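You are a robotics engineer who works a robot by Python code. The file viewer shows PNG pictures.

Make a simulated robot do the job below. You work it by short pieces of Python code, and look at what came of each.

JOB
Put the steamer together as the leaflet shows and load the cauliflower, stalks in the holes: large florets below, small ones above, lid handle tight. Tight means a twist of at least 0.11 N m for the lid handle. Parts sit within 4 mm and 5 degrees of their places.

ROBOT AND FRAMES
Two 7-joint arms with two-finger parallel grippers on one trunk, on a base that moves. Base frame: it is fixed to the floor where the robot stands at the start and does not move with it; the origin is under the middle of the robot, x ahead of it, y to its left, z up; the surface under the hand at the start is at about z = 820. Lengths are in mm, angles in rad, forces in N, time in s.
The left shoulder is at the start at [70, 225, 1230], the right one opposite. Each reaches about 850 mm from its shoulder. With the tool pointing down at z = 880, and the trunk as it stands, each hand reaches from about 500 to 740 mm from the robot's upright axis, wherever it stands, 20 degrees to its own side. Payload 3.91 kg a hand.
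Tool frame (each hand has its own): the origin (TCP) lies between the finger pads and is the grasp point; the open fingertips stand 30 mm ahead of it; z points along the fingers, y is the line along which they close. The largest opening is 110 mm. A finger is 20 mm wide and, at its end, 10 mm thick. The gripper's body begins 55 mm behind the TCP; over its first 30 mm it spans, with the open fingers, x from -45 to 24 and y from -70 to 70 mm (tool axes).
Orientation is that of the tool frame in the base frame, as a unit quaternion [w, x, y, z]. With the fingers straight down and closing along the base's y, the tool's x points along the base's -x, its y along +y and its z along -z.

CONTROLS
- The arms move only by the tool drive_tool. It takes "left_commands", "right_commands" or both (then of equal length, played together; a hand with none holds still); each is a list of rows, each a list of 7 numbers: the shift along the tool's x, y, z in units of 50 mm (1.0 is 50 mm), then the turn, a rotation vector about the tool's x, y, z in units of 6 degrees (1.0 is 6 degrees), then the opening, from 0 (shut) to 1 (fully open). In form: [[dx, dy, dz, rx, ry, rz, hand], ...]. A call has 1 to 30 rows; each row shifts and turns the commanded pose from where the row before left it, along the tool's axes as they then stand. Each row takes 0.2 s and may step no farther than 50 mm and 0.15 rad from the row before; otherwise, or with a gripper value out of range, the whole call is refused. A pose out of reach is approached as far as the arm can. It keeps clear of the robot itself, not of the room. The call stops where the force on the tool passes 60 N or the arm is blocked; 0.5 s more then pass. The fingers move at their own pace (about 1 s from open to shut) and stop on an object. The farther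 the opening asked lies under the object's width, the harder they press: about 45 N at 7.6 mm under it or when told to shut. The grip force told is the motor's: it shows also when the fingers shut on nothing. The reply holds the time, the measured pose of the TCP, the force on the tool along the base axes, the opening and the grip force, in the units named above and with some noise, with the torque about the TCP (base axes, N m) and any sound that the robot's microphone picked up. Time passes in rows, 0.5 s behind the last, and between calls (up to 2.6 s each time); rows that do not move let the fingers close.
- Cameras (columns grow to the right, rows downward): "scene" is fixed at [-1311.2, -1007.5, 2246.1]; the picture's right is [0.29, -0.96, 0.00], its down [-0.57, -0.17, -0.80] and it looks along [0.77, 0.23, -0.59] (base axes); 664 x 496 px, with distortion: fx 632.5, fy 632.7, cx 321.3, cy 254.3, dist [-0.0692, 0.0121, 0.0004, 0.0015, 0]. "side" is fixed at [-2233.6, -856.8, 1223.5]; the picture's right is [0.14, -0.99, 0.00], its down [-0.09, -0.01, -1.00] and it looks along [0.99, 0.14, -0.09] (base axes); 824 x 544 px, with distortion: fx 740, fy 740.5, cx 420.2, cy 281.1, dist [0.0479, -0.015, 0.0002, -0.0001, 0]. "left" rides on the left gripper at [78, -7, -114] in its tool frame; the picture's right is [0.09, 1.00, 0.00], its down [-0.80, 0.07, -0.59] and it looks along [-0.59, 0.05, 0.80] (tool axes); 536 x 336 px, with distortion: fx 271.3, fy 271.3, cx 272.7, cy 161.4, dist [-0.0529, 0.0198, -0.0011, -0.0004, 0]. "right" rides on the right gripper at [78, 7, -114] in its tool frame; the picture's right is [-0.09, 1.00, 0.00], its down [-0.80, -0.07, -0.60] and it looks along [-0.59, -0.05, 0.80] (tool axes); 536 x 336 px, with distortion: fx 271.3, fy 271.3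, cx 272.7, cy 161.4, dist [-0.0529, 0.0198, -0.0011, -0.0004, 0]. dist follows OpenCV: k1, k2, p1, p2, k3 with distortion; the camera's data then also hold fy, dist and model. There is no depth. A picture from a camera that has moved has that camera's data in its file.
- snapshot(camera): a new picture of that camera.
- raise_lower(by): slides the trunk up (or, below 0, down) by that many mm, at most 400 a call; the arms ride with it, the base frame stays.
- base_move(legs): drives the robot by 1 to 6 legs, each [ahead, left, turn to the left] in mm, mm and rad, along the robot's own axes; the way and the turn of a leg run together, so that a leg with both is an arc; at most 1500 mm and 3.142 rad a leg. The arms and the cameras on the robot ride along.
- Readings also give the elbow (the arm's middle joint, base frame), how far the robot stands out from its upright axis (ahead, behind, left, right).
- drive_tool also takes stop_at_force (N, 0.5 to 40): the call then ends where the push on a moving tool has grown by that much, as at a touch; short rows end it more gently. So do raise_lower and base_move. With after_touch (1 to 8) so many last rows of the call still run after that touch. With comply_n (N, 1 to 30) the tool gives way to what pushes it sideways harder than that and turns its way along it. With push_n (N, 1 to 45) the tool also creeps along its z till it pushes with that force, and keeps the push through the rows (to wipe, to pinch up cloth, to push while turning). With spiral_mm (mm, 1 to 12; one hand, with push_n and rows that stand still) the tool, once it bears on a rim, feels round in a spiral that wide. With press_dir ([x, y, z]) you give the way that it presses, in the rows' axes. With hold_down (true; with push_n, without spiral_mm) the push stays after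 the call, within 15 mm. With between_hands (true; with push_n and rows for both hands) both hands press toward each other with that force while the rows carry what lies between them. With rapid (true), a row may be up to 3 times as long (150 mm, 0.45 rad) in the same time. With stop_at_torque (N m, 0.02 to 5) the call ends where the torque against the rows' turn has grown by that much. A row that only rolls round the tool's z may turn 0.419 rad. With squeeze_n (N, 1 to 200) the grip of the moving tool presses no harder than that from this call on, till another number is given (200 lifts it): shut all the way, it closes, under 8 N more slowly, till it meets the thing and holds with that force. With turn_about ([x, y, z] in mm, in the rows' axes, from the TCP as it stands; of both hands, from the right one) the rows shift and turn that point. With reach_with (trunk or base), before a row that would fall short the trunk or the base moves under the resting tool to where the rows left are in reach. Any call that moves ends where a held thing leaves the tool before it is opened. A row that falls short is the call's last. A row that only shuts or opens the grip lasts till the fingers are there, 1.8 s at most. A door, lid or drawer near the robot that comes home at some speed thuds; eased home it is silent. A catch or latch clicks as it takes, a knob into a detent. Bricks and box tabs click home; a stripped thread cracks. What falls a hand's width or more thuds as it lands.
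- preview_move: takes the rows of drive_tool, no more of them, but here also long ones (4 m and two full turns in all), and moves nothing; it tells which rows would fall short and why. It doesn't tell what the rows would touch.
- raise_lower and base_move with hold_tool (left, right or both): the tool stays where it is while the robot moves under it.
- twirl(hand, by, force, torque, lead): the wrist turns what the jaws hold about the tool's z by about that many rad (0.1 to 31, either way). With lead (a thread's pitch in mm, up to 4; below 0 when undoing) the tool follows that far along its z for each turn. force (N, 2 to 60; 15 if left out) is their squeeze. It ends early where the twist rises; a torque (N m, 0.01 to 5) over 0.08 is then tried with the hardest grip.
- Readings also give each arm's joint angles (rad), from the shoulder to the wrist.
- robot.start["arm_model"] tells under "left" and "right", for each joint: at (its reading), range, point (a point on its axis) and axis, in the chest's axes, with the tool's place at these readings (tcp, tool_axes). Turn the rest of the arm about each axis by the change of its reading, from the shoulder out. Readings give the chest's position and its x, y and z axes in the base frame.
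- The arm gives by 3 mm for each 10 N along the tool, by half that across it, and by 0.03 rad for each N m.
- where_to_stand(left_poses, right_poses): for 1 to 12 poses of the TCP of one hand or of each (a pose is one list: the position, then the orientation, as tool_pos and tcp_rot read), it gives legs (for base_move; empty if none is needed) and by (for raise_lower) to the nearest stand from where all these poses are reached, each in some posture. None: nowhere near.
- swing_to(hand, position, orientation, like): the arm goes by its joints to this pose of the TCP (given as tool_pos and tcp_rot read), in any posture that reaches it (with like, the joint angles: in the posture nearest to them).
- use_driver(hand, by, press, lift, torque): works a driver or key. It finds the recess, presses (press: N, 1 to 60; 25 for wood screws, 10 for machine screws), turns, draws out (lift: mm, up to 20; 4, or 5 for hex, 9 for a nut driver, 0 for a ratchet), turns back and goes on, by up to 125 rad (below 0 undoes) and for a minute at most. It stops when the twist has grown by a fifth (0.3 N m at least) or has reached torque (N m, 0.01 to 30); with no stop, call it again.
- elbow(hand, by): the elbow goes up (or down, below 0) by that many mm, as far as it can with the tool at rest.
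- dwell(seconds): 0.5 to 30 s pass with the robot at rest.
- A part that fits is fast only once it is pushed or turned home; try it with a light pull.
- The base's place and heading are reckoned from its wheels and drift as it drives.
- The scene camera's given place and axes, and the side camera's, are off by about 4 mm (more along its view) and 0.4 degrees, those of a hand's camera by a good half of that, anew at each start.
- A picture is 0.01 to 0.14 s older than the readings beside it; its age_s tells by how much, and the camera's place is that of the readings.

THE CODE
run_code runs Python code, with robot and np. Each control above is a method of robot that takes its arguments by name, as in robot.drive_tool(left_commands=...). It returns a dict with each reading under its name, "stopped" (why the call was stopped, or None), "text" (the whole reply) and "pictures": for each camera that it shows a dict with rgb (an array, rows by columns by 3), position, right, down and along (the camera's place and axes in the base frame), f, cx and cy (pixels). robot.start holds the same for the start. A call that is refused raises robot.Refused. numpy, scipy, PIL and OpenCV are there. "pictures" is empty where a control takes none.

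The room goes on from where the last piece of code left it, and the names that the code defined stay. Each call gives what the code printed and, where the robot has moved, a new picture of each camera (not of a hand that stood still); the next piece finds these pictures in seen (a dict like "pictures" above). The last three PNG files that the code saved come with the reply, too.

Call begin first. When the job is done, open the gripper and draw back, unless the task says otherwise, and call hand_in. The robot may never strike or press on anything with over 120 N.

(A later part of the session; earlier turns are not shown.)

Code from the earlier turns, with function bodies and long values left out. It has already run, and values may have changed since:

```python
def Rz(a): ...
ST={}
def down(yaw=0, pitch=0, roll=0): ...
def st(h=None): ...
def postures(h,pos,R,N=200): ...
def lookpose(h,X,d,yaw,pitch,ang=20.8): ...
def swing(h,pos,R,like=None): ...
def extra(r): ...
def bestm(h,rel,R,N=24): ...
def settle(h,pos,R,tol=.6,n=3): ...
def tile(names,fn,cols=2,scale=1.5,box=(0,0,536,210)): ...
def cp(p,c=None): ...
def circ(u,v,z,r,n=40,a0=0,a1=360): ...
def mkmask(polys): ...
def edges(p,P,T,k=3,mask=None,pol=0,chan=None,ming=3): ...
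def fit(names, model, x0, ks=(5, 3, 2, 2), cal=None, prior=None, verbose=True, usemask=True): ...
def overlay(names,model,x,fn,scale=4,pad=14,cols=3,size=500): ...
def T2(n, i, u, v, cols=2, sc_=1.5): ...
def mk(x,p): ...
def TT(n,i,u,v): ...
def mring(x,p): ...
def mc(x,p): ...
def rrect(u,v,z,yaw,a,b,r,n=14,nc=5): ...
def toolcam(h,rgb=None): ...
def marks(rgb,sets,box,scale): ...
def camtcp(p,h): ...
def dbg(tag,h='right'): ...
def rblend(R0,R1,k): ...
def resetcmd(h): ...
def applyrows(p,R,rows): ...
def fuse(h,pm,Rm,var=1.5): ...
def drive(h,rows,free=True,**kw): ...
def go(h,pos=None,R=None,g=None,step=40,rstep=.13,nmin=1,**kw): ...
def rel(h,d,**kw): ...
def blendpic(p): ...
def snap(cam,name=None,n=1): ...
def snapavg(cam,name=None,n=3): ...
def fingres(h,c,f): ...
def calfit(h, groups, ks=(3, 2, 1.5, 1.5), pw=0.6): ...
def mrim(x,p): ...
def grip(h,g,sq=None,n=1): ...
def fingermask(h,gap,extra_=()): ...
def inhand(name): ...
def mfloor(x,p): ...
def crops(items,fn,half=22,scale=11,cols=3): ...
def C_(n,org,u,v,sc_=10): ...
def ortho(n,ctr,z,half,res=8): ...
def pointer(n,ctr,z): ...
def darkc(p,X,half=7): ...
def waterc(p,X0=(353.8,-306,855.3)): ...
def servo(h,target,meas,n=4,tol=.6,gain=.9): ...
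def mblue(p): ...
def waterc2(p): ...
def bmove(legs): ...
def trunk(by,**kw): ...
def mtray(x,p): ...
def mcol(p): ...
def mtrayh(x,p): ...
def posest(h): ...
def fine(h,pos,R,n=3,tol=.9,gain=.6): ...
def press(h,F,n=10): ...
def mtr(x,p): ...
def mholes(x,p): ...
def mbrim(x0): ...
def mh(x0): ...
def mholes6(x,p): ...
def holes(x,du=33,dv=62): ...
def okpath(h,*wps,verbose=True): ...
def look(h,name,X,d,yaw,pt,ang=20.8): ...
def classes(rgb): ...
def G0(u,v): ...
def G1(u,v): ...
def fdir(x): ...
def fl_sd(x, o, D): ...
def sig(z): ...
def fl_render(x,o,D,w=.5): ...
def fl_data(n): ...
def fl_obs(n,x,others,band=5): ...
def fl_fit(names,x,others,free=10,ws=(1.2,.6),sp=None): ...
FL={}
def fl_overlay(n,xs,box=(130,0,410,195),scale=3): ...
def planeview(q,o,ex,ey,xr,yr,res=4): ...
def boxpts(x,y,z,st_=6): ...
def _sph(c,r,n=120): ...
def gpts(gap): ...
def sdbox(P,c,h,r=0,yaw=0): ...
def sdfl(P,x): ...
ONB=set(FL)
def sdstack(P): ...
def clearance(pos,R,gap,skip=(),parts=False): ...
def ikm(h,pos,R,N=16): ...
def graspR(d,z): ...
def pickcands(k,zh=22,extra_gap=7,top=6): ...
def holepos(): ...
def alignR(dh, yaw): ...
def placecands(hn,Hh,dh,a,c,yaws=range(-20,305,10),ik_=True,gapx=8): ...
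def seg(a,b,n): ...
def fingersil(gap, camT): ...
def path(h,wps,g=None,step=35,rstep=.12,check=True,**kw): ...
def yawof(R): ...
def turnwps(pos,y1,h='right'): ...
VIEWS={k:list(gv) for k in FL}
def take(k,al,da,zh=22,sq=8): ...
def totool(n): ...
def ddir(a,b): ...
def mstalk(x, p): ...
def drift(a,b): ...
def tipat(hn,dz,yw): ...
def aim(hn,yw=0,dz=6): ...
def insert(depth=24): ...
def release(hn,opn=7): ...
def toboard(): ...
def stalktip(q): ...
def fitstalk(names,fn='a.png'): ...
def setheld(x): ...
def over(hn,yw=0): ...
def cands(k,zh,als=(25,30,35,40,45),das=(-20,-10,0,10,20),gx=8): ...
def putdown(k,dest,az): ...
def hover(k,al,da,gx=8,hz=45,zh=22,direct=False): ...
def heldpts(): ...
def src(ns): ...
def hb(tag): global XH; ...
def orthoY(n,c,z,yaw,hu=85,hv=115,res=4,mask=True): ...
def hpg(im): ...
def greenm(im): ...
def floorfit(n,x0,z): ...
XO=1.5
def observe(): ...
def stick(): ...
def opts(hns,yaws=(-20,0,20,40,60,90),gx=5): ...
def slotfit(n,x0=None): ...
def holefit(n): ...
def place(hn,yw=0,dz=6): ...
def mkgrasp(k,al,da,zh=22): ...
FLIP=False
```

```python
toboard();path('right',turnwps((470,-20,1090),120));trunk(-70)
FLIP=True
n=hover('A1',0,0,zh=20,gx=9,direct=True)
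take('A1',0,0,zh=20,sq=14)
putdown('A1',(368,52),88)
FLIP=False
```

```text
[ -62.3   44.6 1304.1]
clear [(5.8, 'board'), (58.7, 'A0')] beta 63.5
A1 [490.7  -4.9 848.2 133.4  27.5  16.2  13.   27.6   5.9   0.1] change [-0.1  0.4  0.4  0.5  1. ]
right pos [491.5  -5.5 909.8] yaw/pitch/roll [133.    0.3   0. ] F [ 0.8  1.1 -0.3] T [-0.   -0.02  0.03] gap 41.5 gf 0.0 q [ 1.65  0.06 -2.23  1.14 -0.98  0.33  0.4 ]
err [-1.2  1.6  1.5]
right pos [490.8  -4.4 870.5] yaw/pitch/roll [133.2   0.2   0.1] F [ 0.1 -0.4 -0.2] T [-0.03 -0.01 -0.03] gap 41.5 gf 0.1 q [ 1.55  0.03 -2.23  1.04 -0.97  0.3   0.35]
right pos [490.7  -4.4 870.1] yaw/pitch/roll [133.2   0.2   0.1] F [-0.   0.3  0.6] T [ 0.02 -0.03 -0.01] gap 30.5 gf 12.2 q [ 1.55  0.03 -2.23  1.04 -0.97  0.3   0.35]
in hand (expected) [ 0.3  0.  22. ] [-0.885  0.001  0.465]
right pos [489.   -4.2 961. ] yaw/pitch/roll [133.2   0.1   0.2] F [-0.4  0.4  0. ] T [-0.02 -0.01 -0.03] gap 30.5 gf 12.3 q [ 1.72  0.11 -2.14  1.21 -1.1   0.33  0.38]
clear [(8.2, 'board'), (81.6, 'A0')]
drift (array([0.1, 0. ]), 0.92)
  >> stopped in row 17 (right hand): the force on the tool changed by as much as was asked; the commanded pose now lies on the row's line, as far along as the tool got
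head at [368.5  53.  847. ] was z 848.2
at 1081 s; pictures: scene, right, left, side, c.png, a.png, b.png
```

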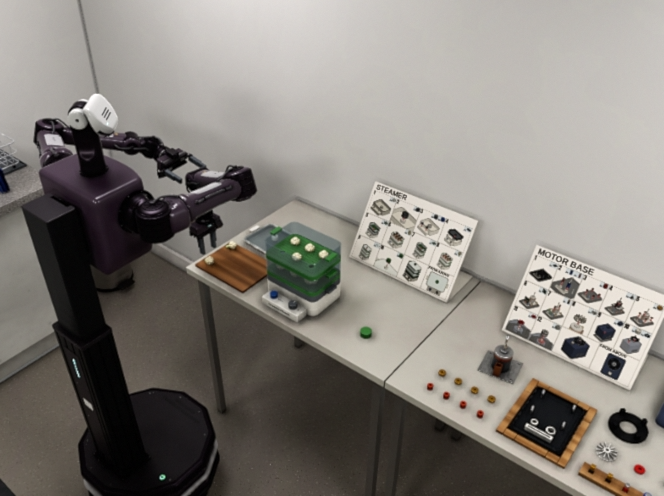

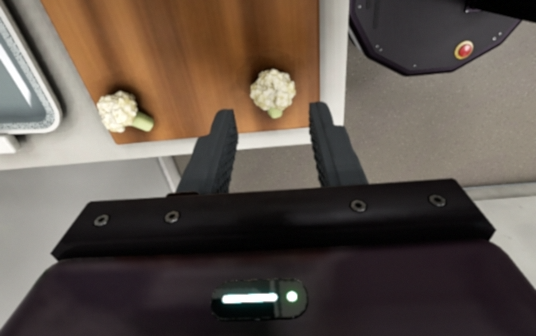

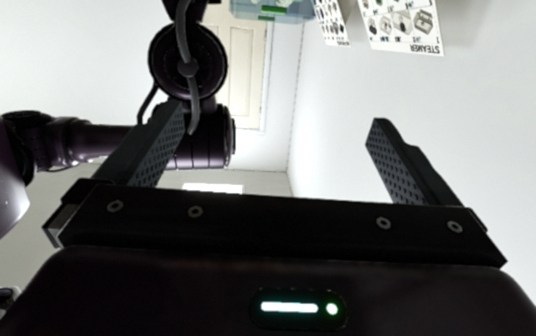

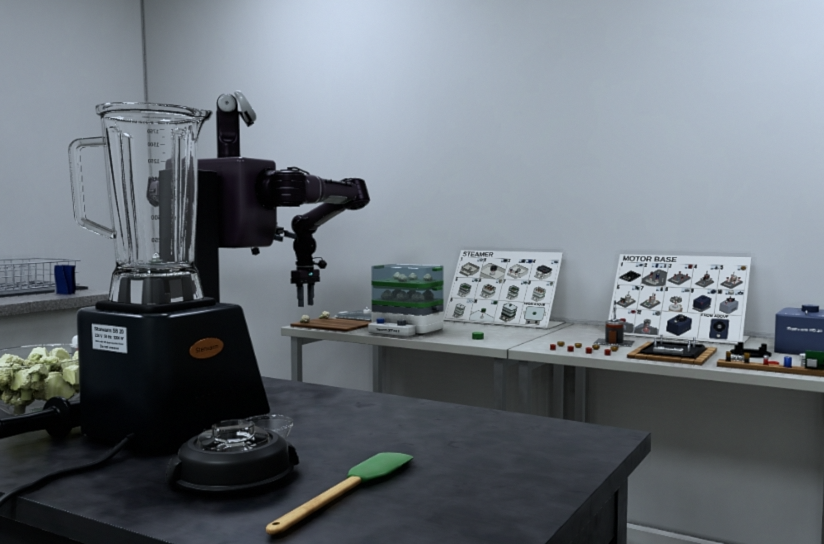

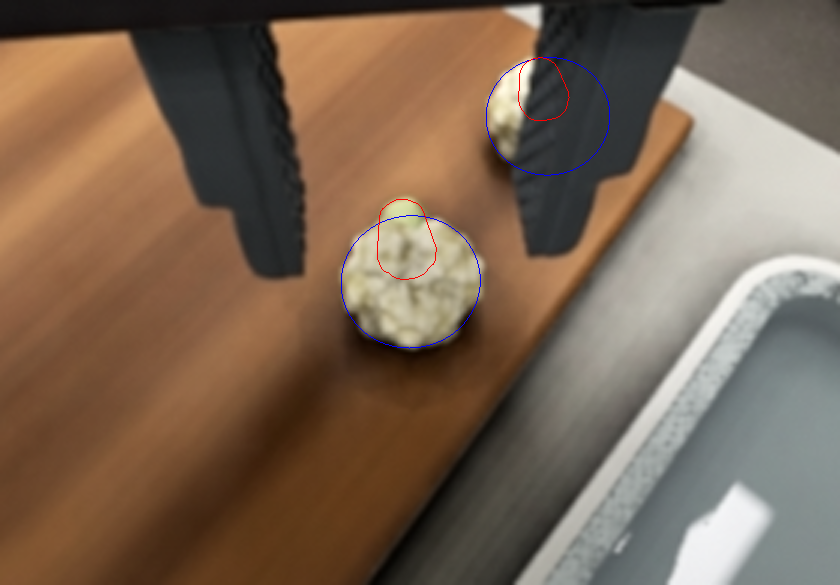

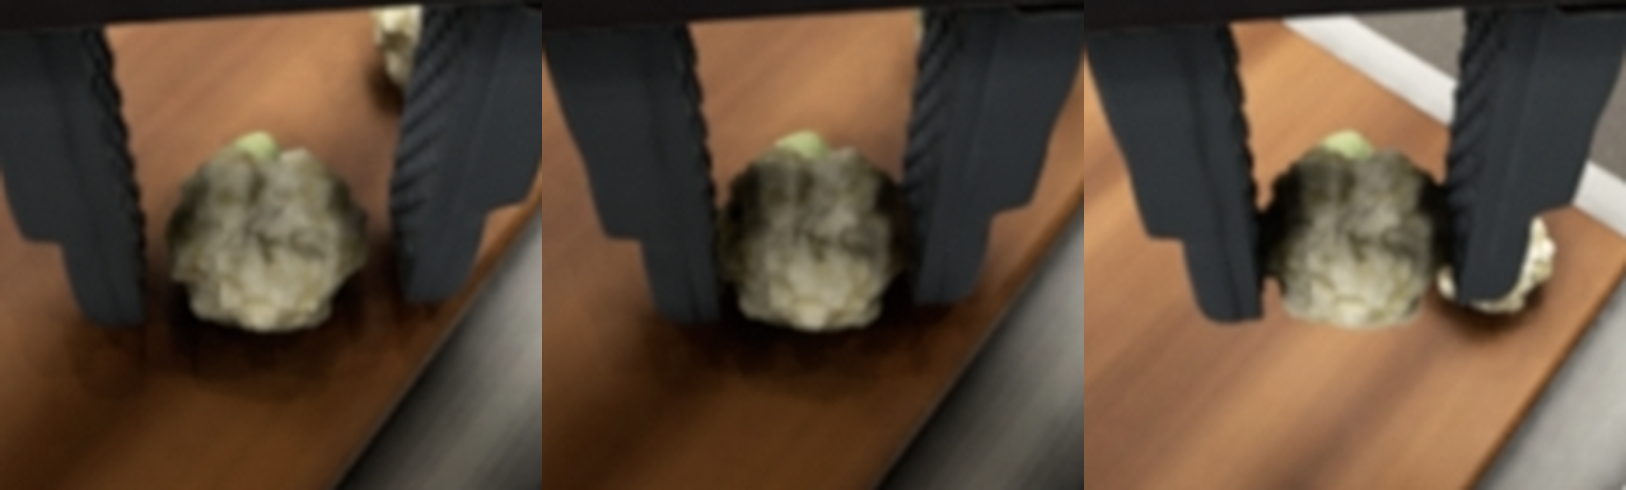

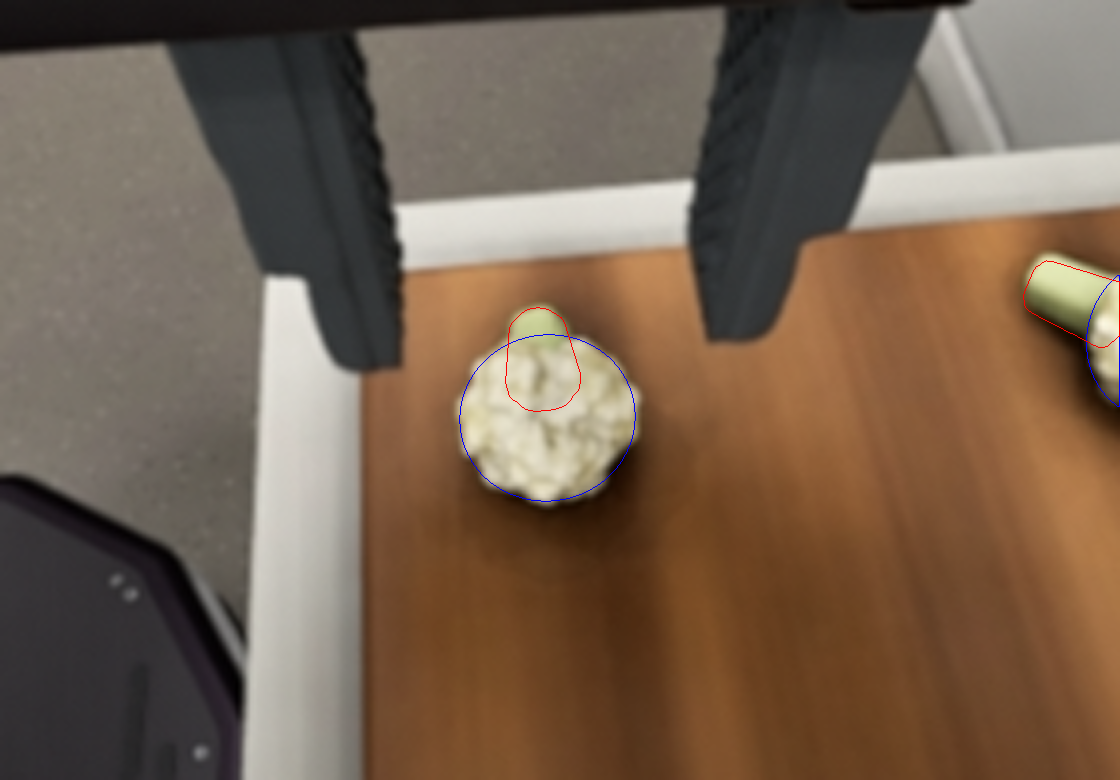

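```python
FLIP=True
rel('right',(0,0,25))
n=hover('A0',0,0,zh=20,gx=9,direct=True)
take('A0',0,0,zh=20,sq=14)
putdown('A0',(432,52),90)
FLIP=False
path('right',[((440,-10,980),down(100))]);trunk(70)
for i,yw in enumerate((180,265)):
    p,R=lookpose('right',(400,45,845),240,yw,0);path('right',[(p,R)],g=1.);n='sw%d'%i;snap('right',n,3)
    for k in('A0','A1'): VIEWS[k].append(n)
for k in('A0','A1'):
    old=FL[k].copy();FL[k],e=fl_fit(VIEWS[k],FL[k],[FL[j] for j in ONB if j!=k],ws=(1.2,.6),free=5,sp=[8,8,.7,20,1.5,1,1,1,1,1]);print(k,FL[k].round(1),(FL[k]-old)[:5].round(1))
n=hover('A0',42,0,zh=22.5,gx=9,direct=True);st('left')
```

```text
clear [(6.2, 'board'), (64.2, 'lid')] beta 63.2
A0 [490.9  54.9 847.4 124.6  25.9  16.5  13.1  27.1   5.9   0.1] change [ 0.4  0.1 -0.8  0.7 -0.9]
right pos [492.5  55.  914.5] yaw/pitch/roll [124.   -0.2  -0.1] F [0.4 0.7 0.1] T [-0.   -0.02 -0.03] gap 42.3 gf 0.0 q [ 1.58 -0.1  -2.14  0.95 -1.09  0.32  0.52]
err [-0.6 -0.7  2.7]
right pos [491.   54.1 869.9] yaw/pitch/roll [124.3  -0.2   0. ] F [0.2 0.1 0.5] T [-0.01  0.03  0.01] gap 42.3 gf 0.0 q [ 1.47 -0.15 -2.19  0.82 -1.04  0.31  0.48]
right pos [492.1  54.4 868.5] yaw/pitch/roll [124.5   0.3  -0. ] F [-0.3 -0.1 -0.4] T [-0.01  0.02  0.  ] gap 30.3 gf 11.3 q [ 1.47 -0.15 -2.19  0.82 -1.03  0.32  0.48]
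in hand (expected) [-0.5  0.  21.8] [-0.9    0.004  0.435]
right pos [491.6  53.  959.2] yaw/pitch/roll [124.5   0.3  -0. ] F [-0.5  0.1 -0.3] T [ 0.    0.   -0.02] gap 30.5 gf 11.8 q [ 1.66 -0.04 -2.06  1.04 -1.17  0.32  0.52]
clear [(7.1, 'board'), (57.7, 'A1')]
drift (array([0.2, 0.2]), 0.79)
  >> stopped in row 17 (right hand): the force on the tool changed by as much as was asked; the commanded pose now lies on the row's line, as far along as the tool got
head at [431.8  53.1 846.4] was z 847.4
 [ -59.4   44.2 1371.6]
A0 [431.3  53.9 848.7  90.8  26.2  16.5  13.1  27.1   5.9   0.1] [-0.5  0.8  1.3  0.8  0.3]
A1 [368.4  52.5 849.2  89.2  27.6  16.2  13.   27.6   5.9   0.1] [-0.1 -0.5  1.   1.2  0. ]
clear [(3.2, 'board'), (43.2, 'board')] beta 21.8
A0 [431.5  53.8 849.   90.6  26.6  16.5  13.1  27.1   5.9   0.1] change [ 0.2 -0.   0.3 -0.2  0.4]
right pos [434.1  35.8 908.5] yaw/pitch/roll [-88.8 -41.9   0.2] F [ 0.2 -0.8 -0.3] T [ 0.03  0.   -0.01] gap 79.9 gf 0.4 q [ 1.34  0.43 -2.17  1.33 -0.24  0.38 -2.12]
left pos [ 440.2  200.3 1210.8] yaw/pitch/roll [-86.3  78.   -0.6] F [-0.1  0.7 -0.5] T [ 0.02 -0.   -0.01] gap 110.0 gf 0.0 q [ 1.65  1.22 -1.98  1.76 -0.09  0.94  1.2 ]
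at 1114 s; pictures: scene, right, left, side, a.png, b.png, c.png
```

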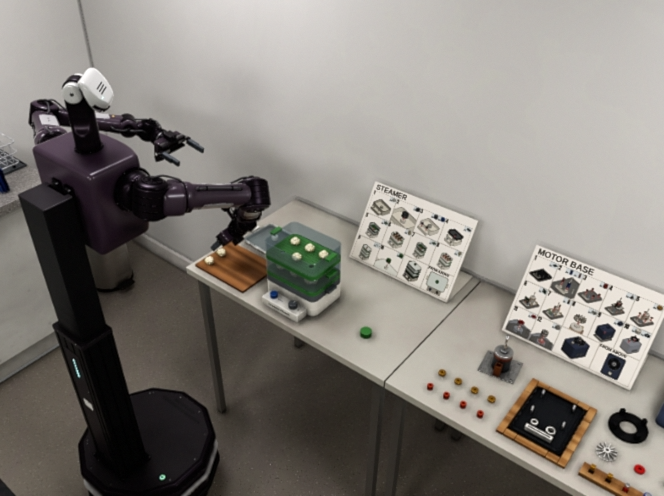

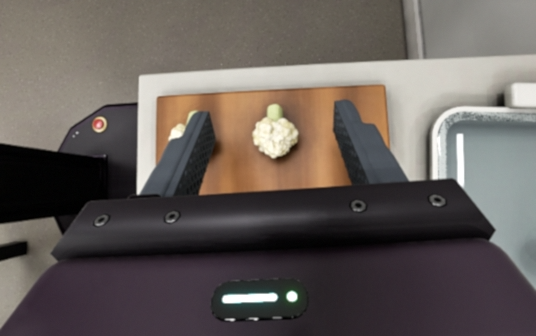

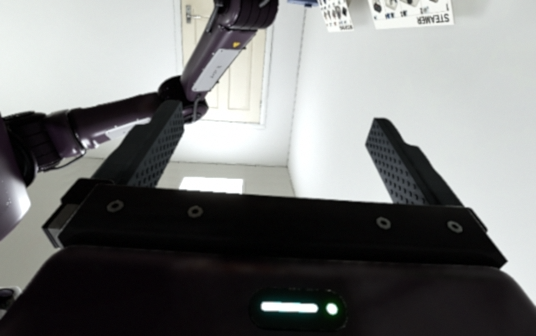

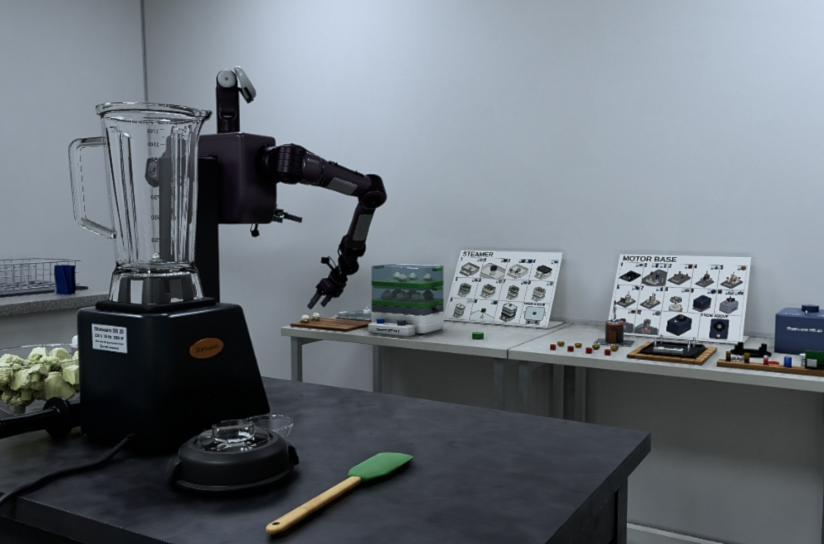

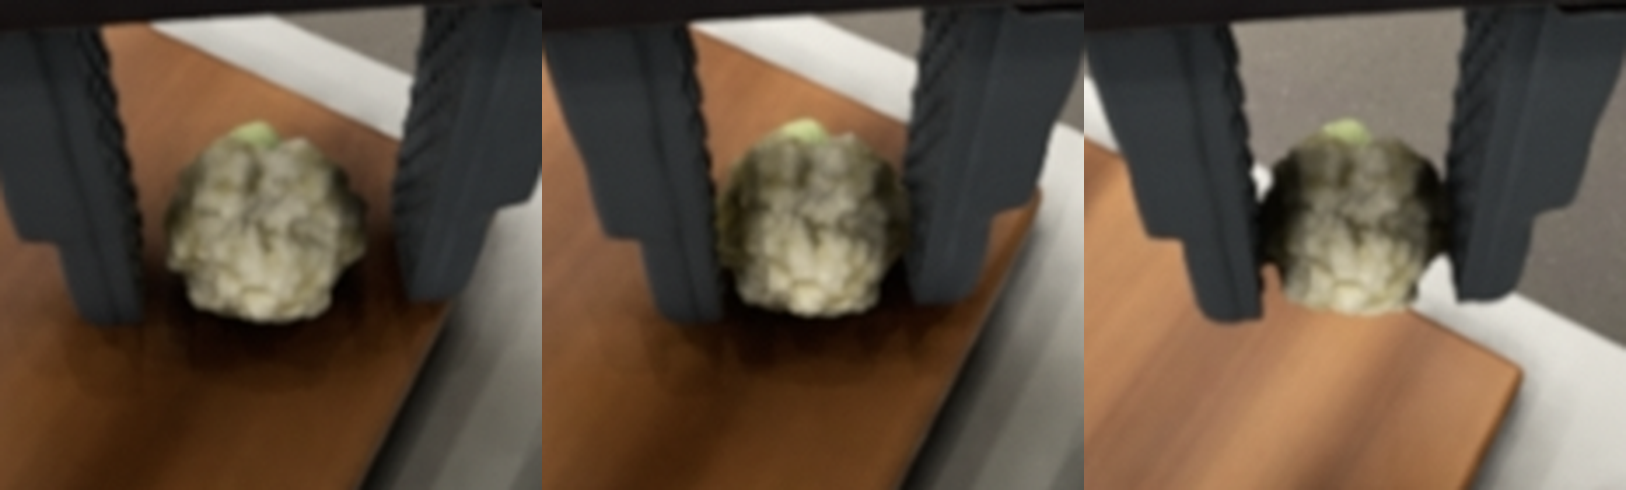

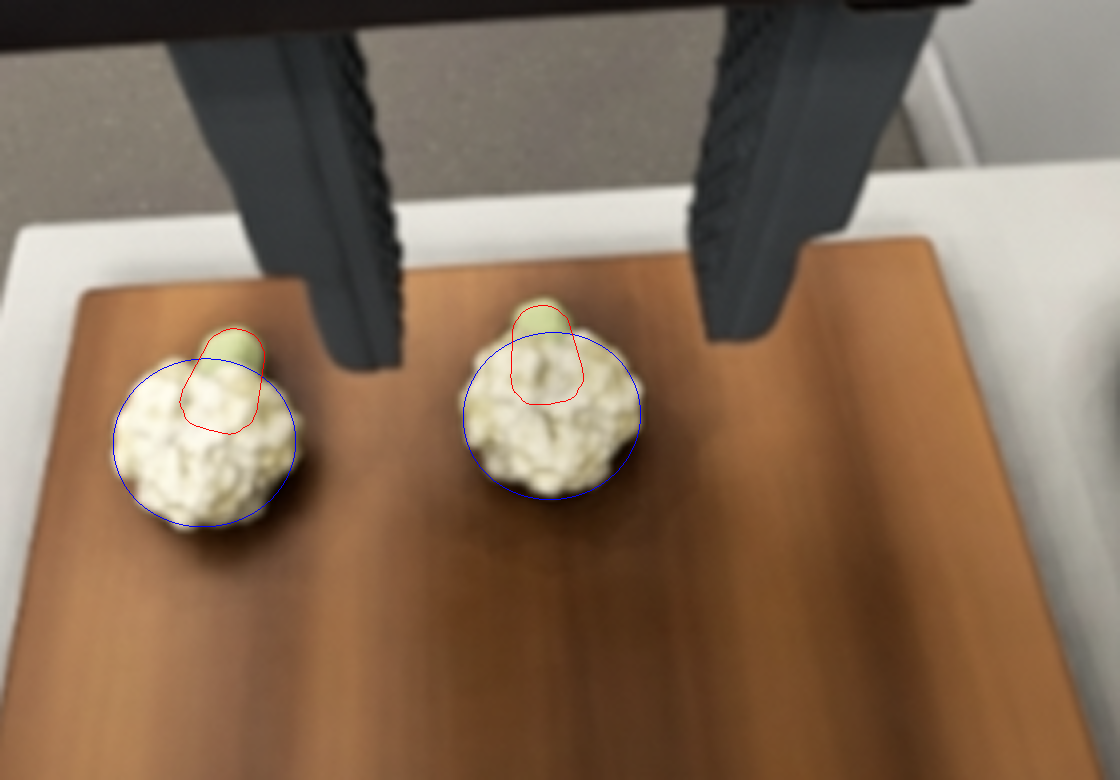

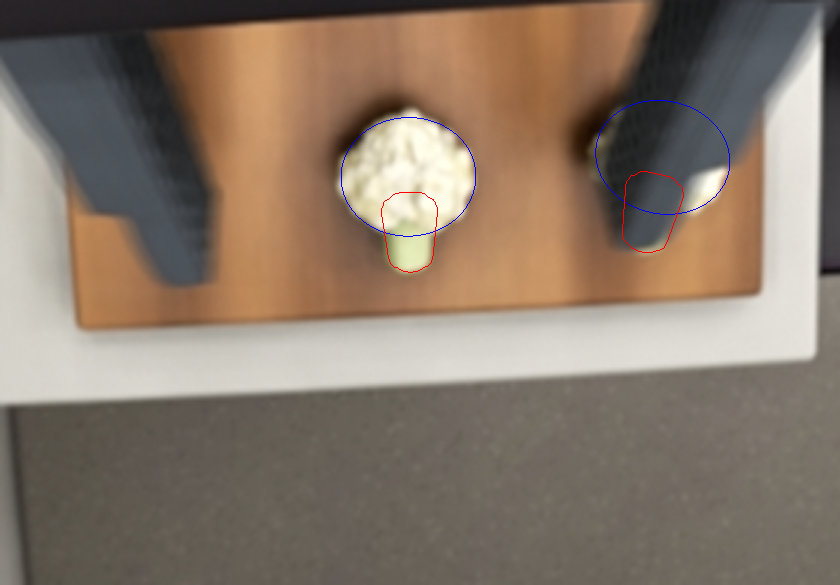

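```python
for i in range(3):
    grip('right',42/110);print(ST['right_finger_gap'])
    if ST['right_finger_gap']<45: break
assert ST['right_finger_gap']<45
take('A0',42,0,zh=22.5,sq=14)
observe();opts(['FR','FL'],yaws=(-20,0,20))
```

```text
43.8
err [-0.4 -1.2  1.3]
right pos [432.2  36.3 864.8] yaw/pitch/roll [-89.3 -41.8  -0.1] F [ 0.6 -0.2 -0.3] T [-0.    0.06  0.01] gap 43.8 gf 0.0 q [ 1.24  0.36 -2.18  1.18 -0.2   0.41 -2.15]
right pos [431.8  36.6 865.4] yaw/pitch/roll [-89.3 -41.8  -0.1] F [ 0.4 -0.1 -0.1] T [ 0.03 -0.01 -0.07] gap 30.1 gf 12.4 q [ 1.24  0.36 -2.18  1.18 -0.2   0.4  -2.15]
in hand (expected) [ 2.  -0.  23.1] [0.366 0.003 0.931]
right pos [431.8  36.7 956.8] yaw/pitch/roll [-89.2 -41.8   0. ] F [-0.   0.1 -0.2] T [-0.01 -0.02  0.03] gap 30.1 gf 12.2 q [ 1.44  0.5  -2.14  1.47 -0.32  0.34 -2.08]
 drift (array([0.2, 1.9]), 0.74)
 drift (array([1.4, 2.7]), 0.52)
 drift (array([0.7, 0.8]), 0.71)
rms [(46, 0.24), (36, 0.19)]
init [11.7 -0.2 49.3] [0.3, 0.3] tip [12.1  0.1 50.1] lean [24.3 -0. ] r 5.43 shift [3.  0.3 2.3 1. ]  expected tip [11.9  0.1 48.3] lean 21.5
stalk past fingers 19.2
FR [(-20, (3.9, 'stack'), 23.0, 0.29), (0, (3.9, 'stack'), 24.5, 0.36), (20, (3.2, 'stack'), 23.1, 0.37)]
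FL [(-20, (3.6, 'stack'), 23.1, 0.19), (0, (3.9, 'stack'), 24.3, 0.35), (20, (3.9, 'stack'), 23.0, 0.43)]
at 1137 s; pictures: scene, right, side, a.png, b.png
```

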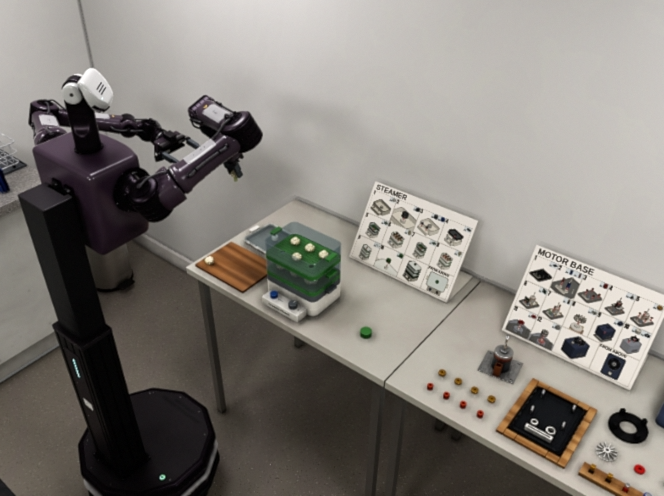

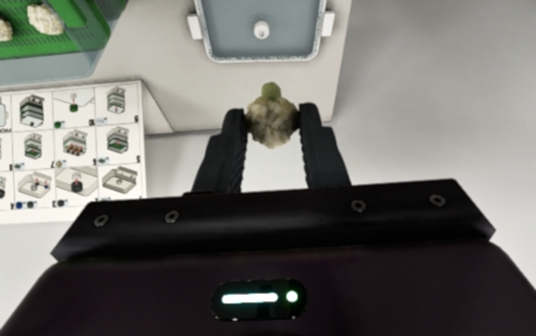

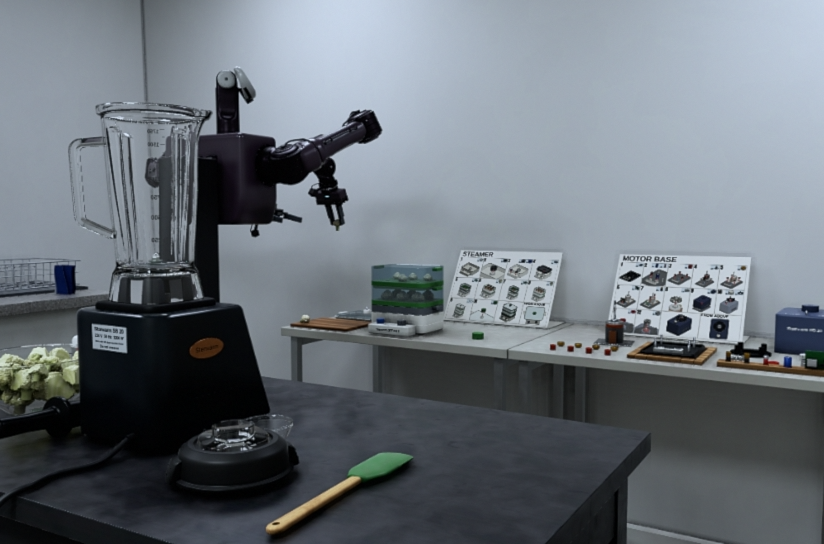

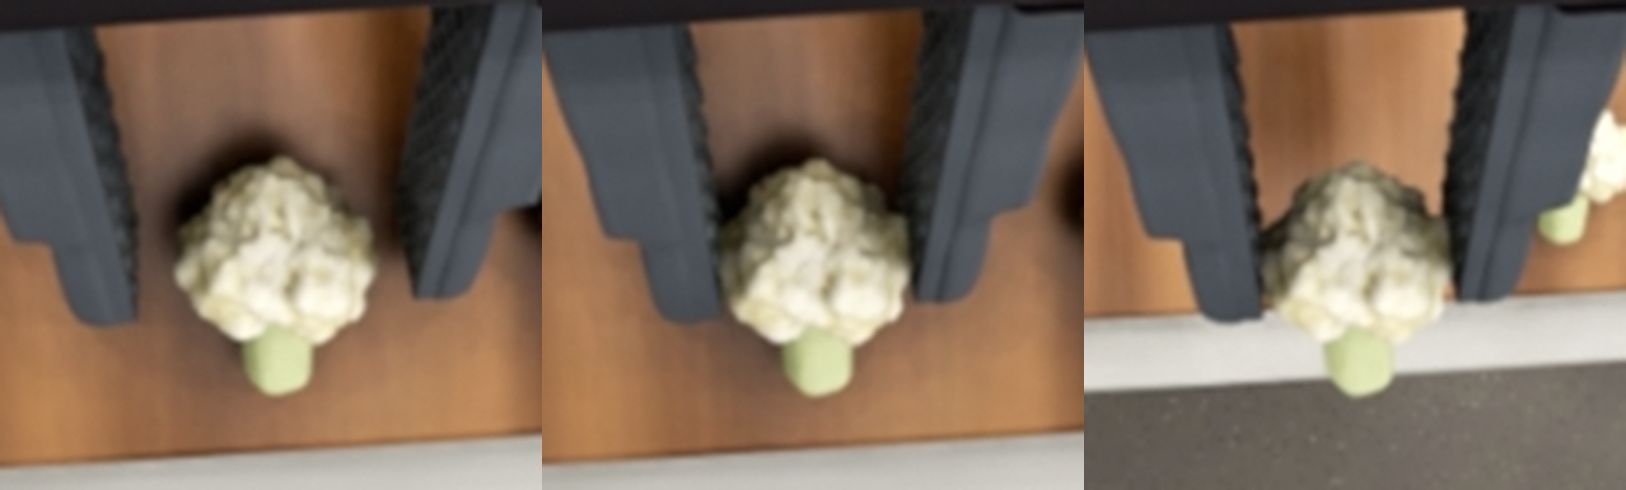

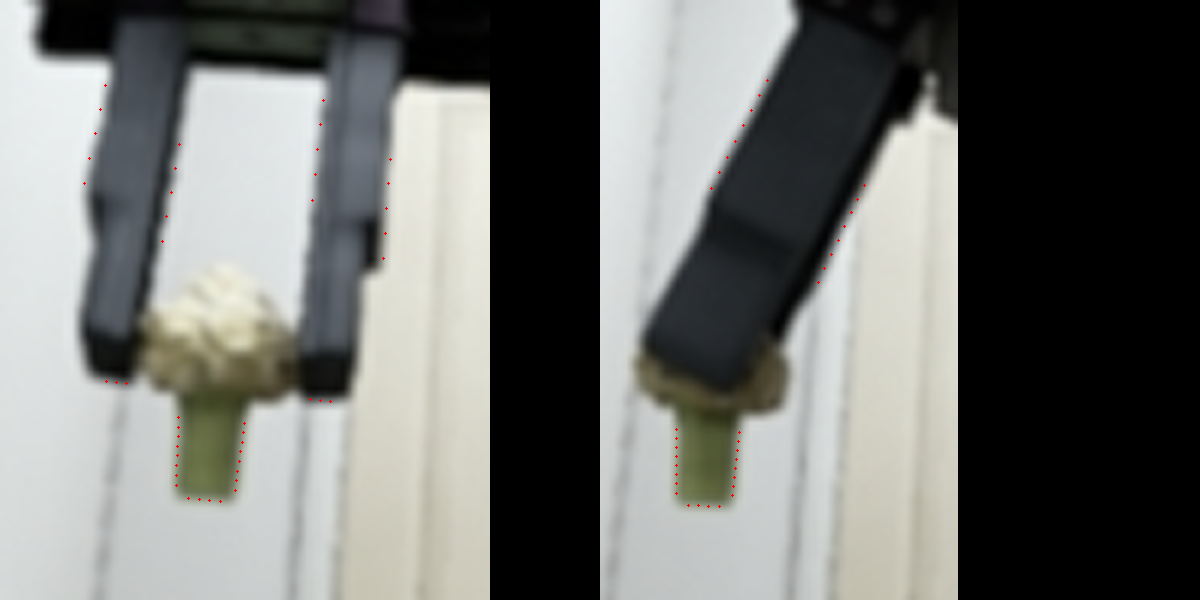

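```python
place('FR')
```

```text
obr->ov [-0.1  0. ] 0.96
clear at seat [(0.1, 'stack'), (20.9, 'stack')]
 basket [ 457.  -324.9] tip [ 421.9 -385.7 1002.8] err [ 1.7 -0.9] drift (array([-0. ,  0.1]), 0.95)
 basket [ 456.8 -325.6] tip [ 423.8 -385.8 1000.8] err [-0.5 -1.5] drift (array([-0. ,  0.1]), 0.95)
 basket [ 457.4 -325.6] tip [ 423.1 -387.4 1000.8] err [0.8 0. ] drift (array([-0.1,  0.1]), 0.95)
  >> stopped in row 22 (right hand): the force on the tool changed by as much as was asked; the commanded pose now lies on the row's line, as far along as the tool got
right pos [ 412.  -386.  1028.6] yaw/pitch/roll [ 0.1 24.2  0.1] F [-0.   0.3  0.7] T [ 0.01 -0.04 -0.02] gap 30.1 gf 12.5 q [ 1.88  1.46 -2.24  1.84 -0.8  -0.2   1.87]
tip depth 17.0 drift (array([-0. ,  0.3]), 0.92)
after release drift (array([-0.1, -0.3]), 0.97)
right pos [ 411.8 -386.5 1028.7] yaw/pitch/roll [-0.2 24.3  0.4] F [ 0.1 -0.3 -0.7] T [-0.02  0.01 -0.04] gap 37.4 gf 0.1 q [ 1.88  1.47 -2.24  1.84 -0.8  -0.2   1.86]
at 1155 s; pictures: scene, right, side, a.png
```

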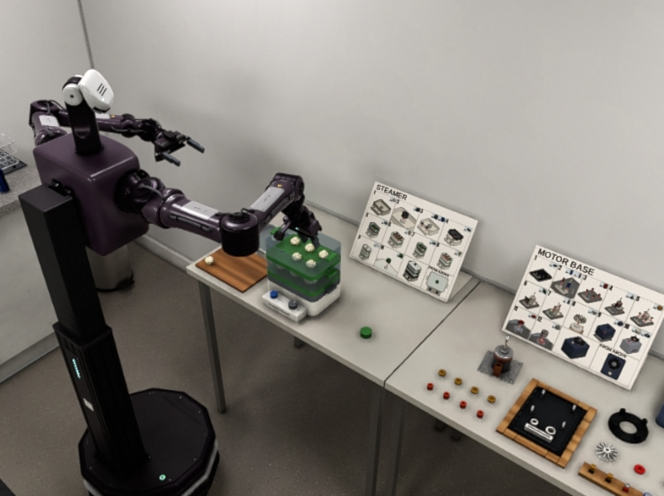

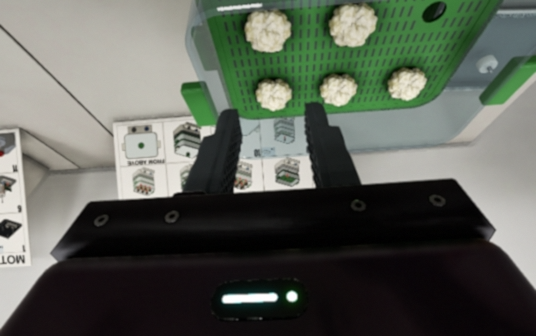

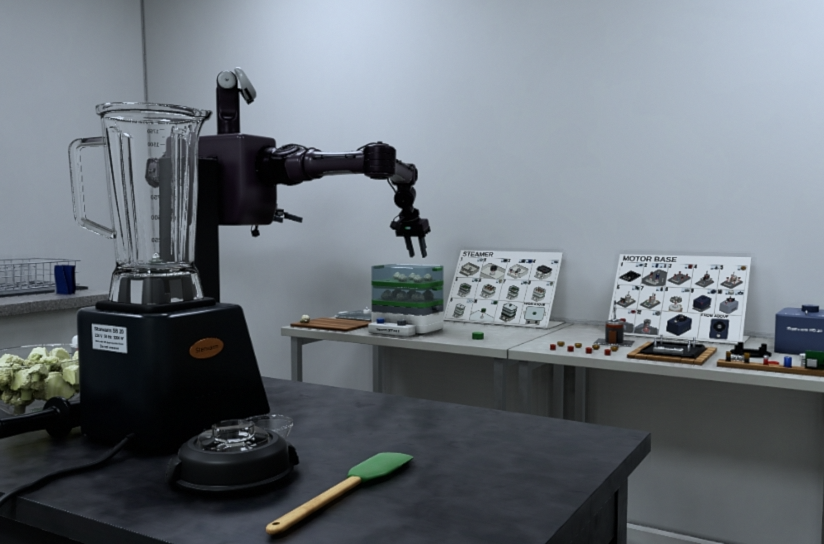

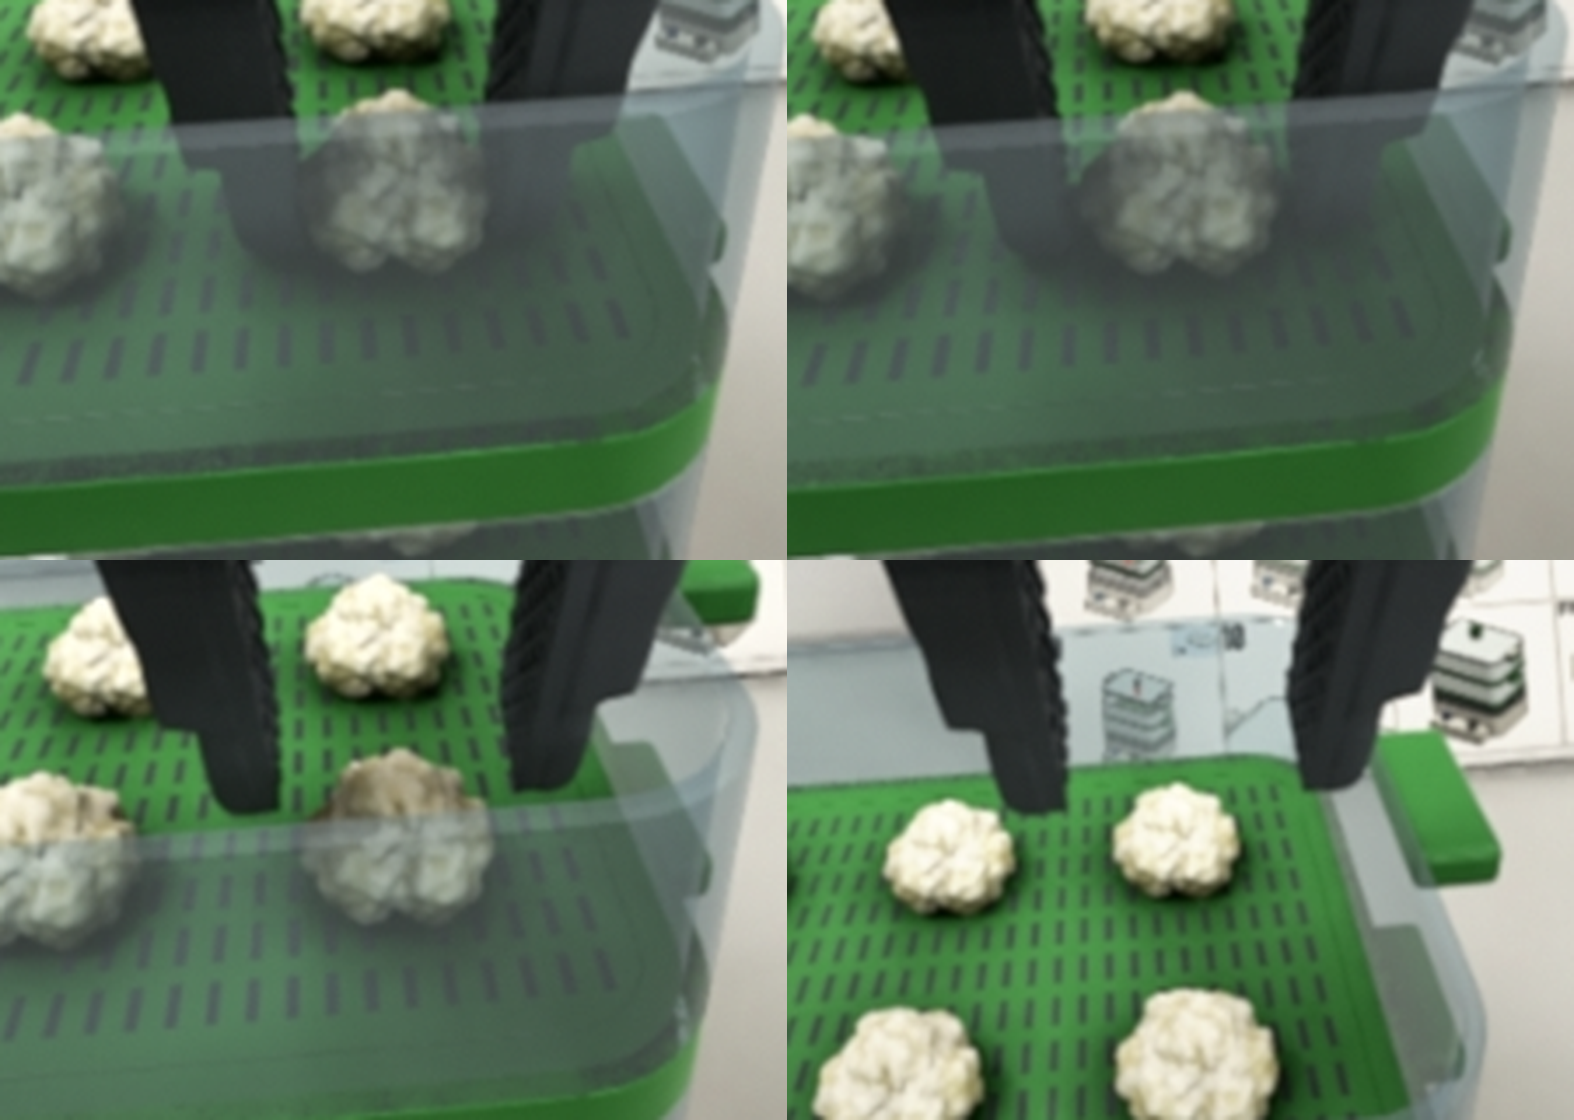

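```python
toboard();n=hover('A1',42,0,zh=22.5,gx=9)
take('A1',42,0,zh=22.5,sq=14)
observe();opts(['FL'],yaws=(-20,0,10,20))
```

```text
clear [(3.7, 'board'), (43.7, 'board')] beta 20.4
A1 [367.9  52.3 849.1  88.8  28.1  16.2  13.   27.6   5.9   0.1] change [-0.5 -0.2 -0.  -0.4  0.5]
right pos [368.1  35.8 911.7] yaw/pitch/roll [-90.5 -41.8   0.2] F [ 0.3 -0.2  0.3] T [ 0.01 -0.05 -0.01] gap 41.6 gf 0.1 q [ 1.36  0.55 -2.2   1.61 -0.21  0.18 -2.11]
err [-0.2 -0.2  0.4]
right pos [366.   36.9 864.8] yaw/pitch/roll [-91.3 -42.1  -0.2] F [-0.3 -0.9 -0.6] T [ 0.03 -0.01 -0.03] gap 41.6 gf 0.0 q [ 1.25  0.49 -2.21  1.47 -0.14  0.2  -2.14]
right pos [367.   37.3 865. ] yaw/pitch/roll [-91.3 -42.2  -0.1] F [-0.2 -0.1 -1.1] T [-0.01 -0.02 -0.02] gap 30.3 gf 12.3 q [ 1.25  0.49 -2.21  1.46 -0.14  0.2  -2.14]
in hand (expected) [ 1.9  0.  21.3] [0.339 0.    0.941]
right pos [366.9  37.1 953.5] yaw/pitch/roll [-91.3 -42.2  -0.1] F [-0.8  0.7 -0.1] T [ 0.    0.04 -0.04] gap 30.3 gf 12.4 q [ 1.44  0.61 -2.16  1.72 -0.27  0.15 -2.06]
 drift (array([0.2, 1.4]), 0.76)
 drift (array([1.4, 2.4]), 0.57)
 drift (array([0.7, 0.4]), 0.82)
rms [(46, 0.31), (36, 0.18)]
init [ 8.7 -2.1 47.5] [0.4, 0.4] tip [11.1  0.2 48.4] lean [24.3  0.4] r 5.38 shift [4.8 0.4 4.  0.8]  expected tip [11.3  0.  47.3] lean 19.8
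stalk past fingers 17.2
FL [(-20, (3.1, 'stack'), 23.0, 0.19), (0, (3.7, 'stack'), 24.5, 0.38), (10, (3.7, 'stack'), 23.2, 0.39), (20, (3.7, 'stack'), 23.1, 0.43)]
at 1187 s; pictures: scene, right, side, c.png, a.png, b.png
```

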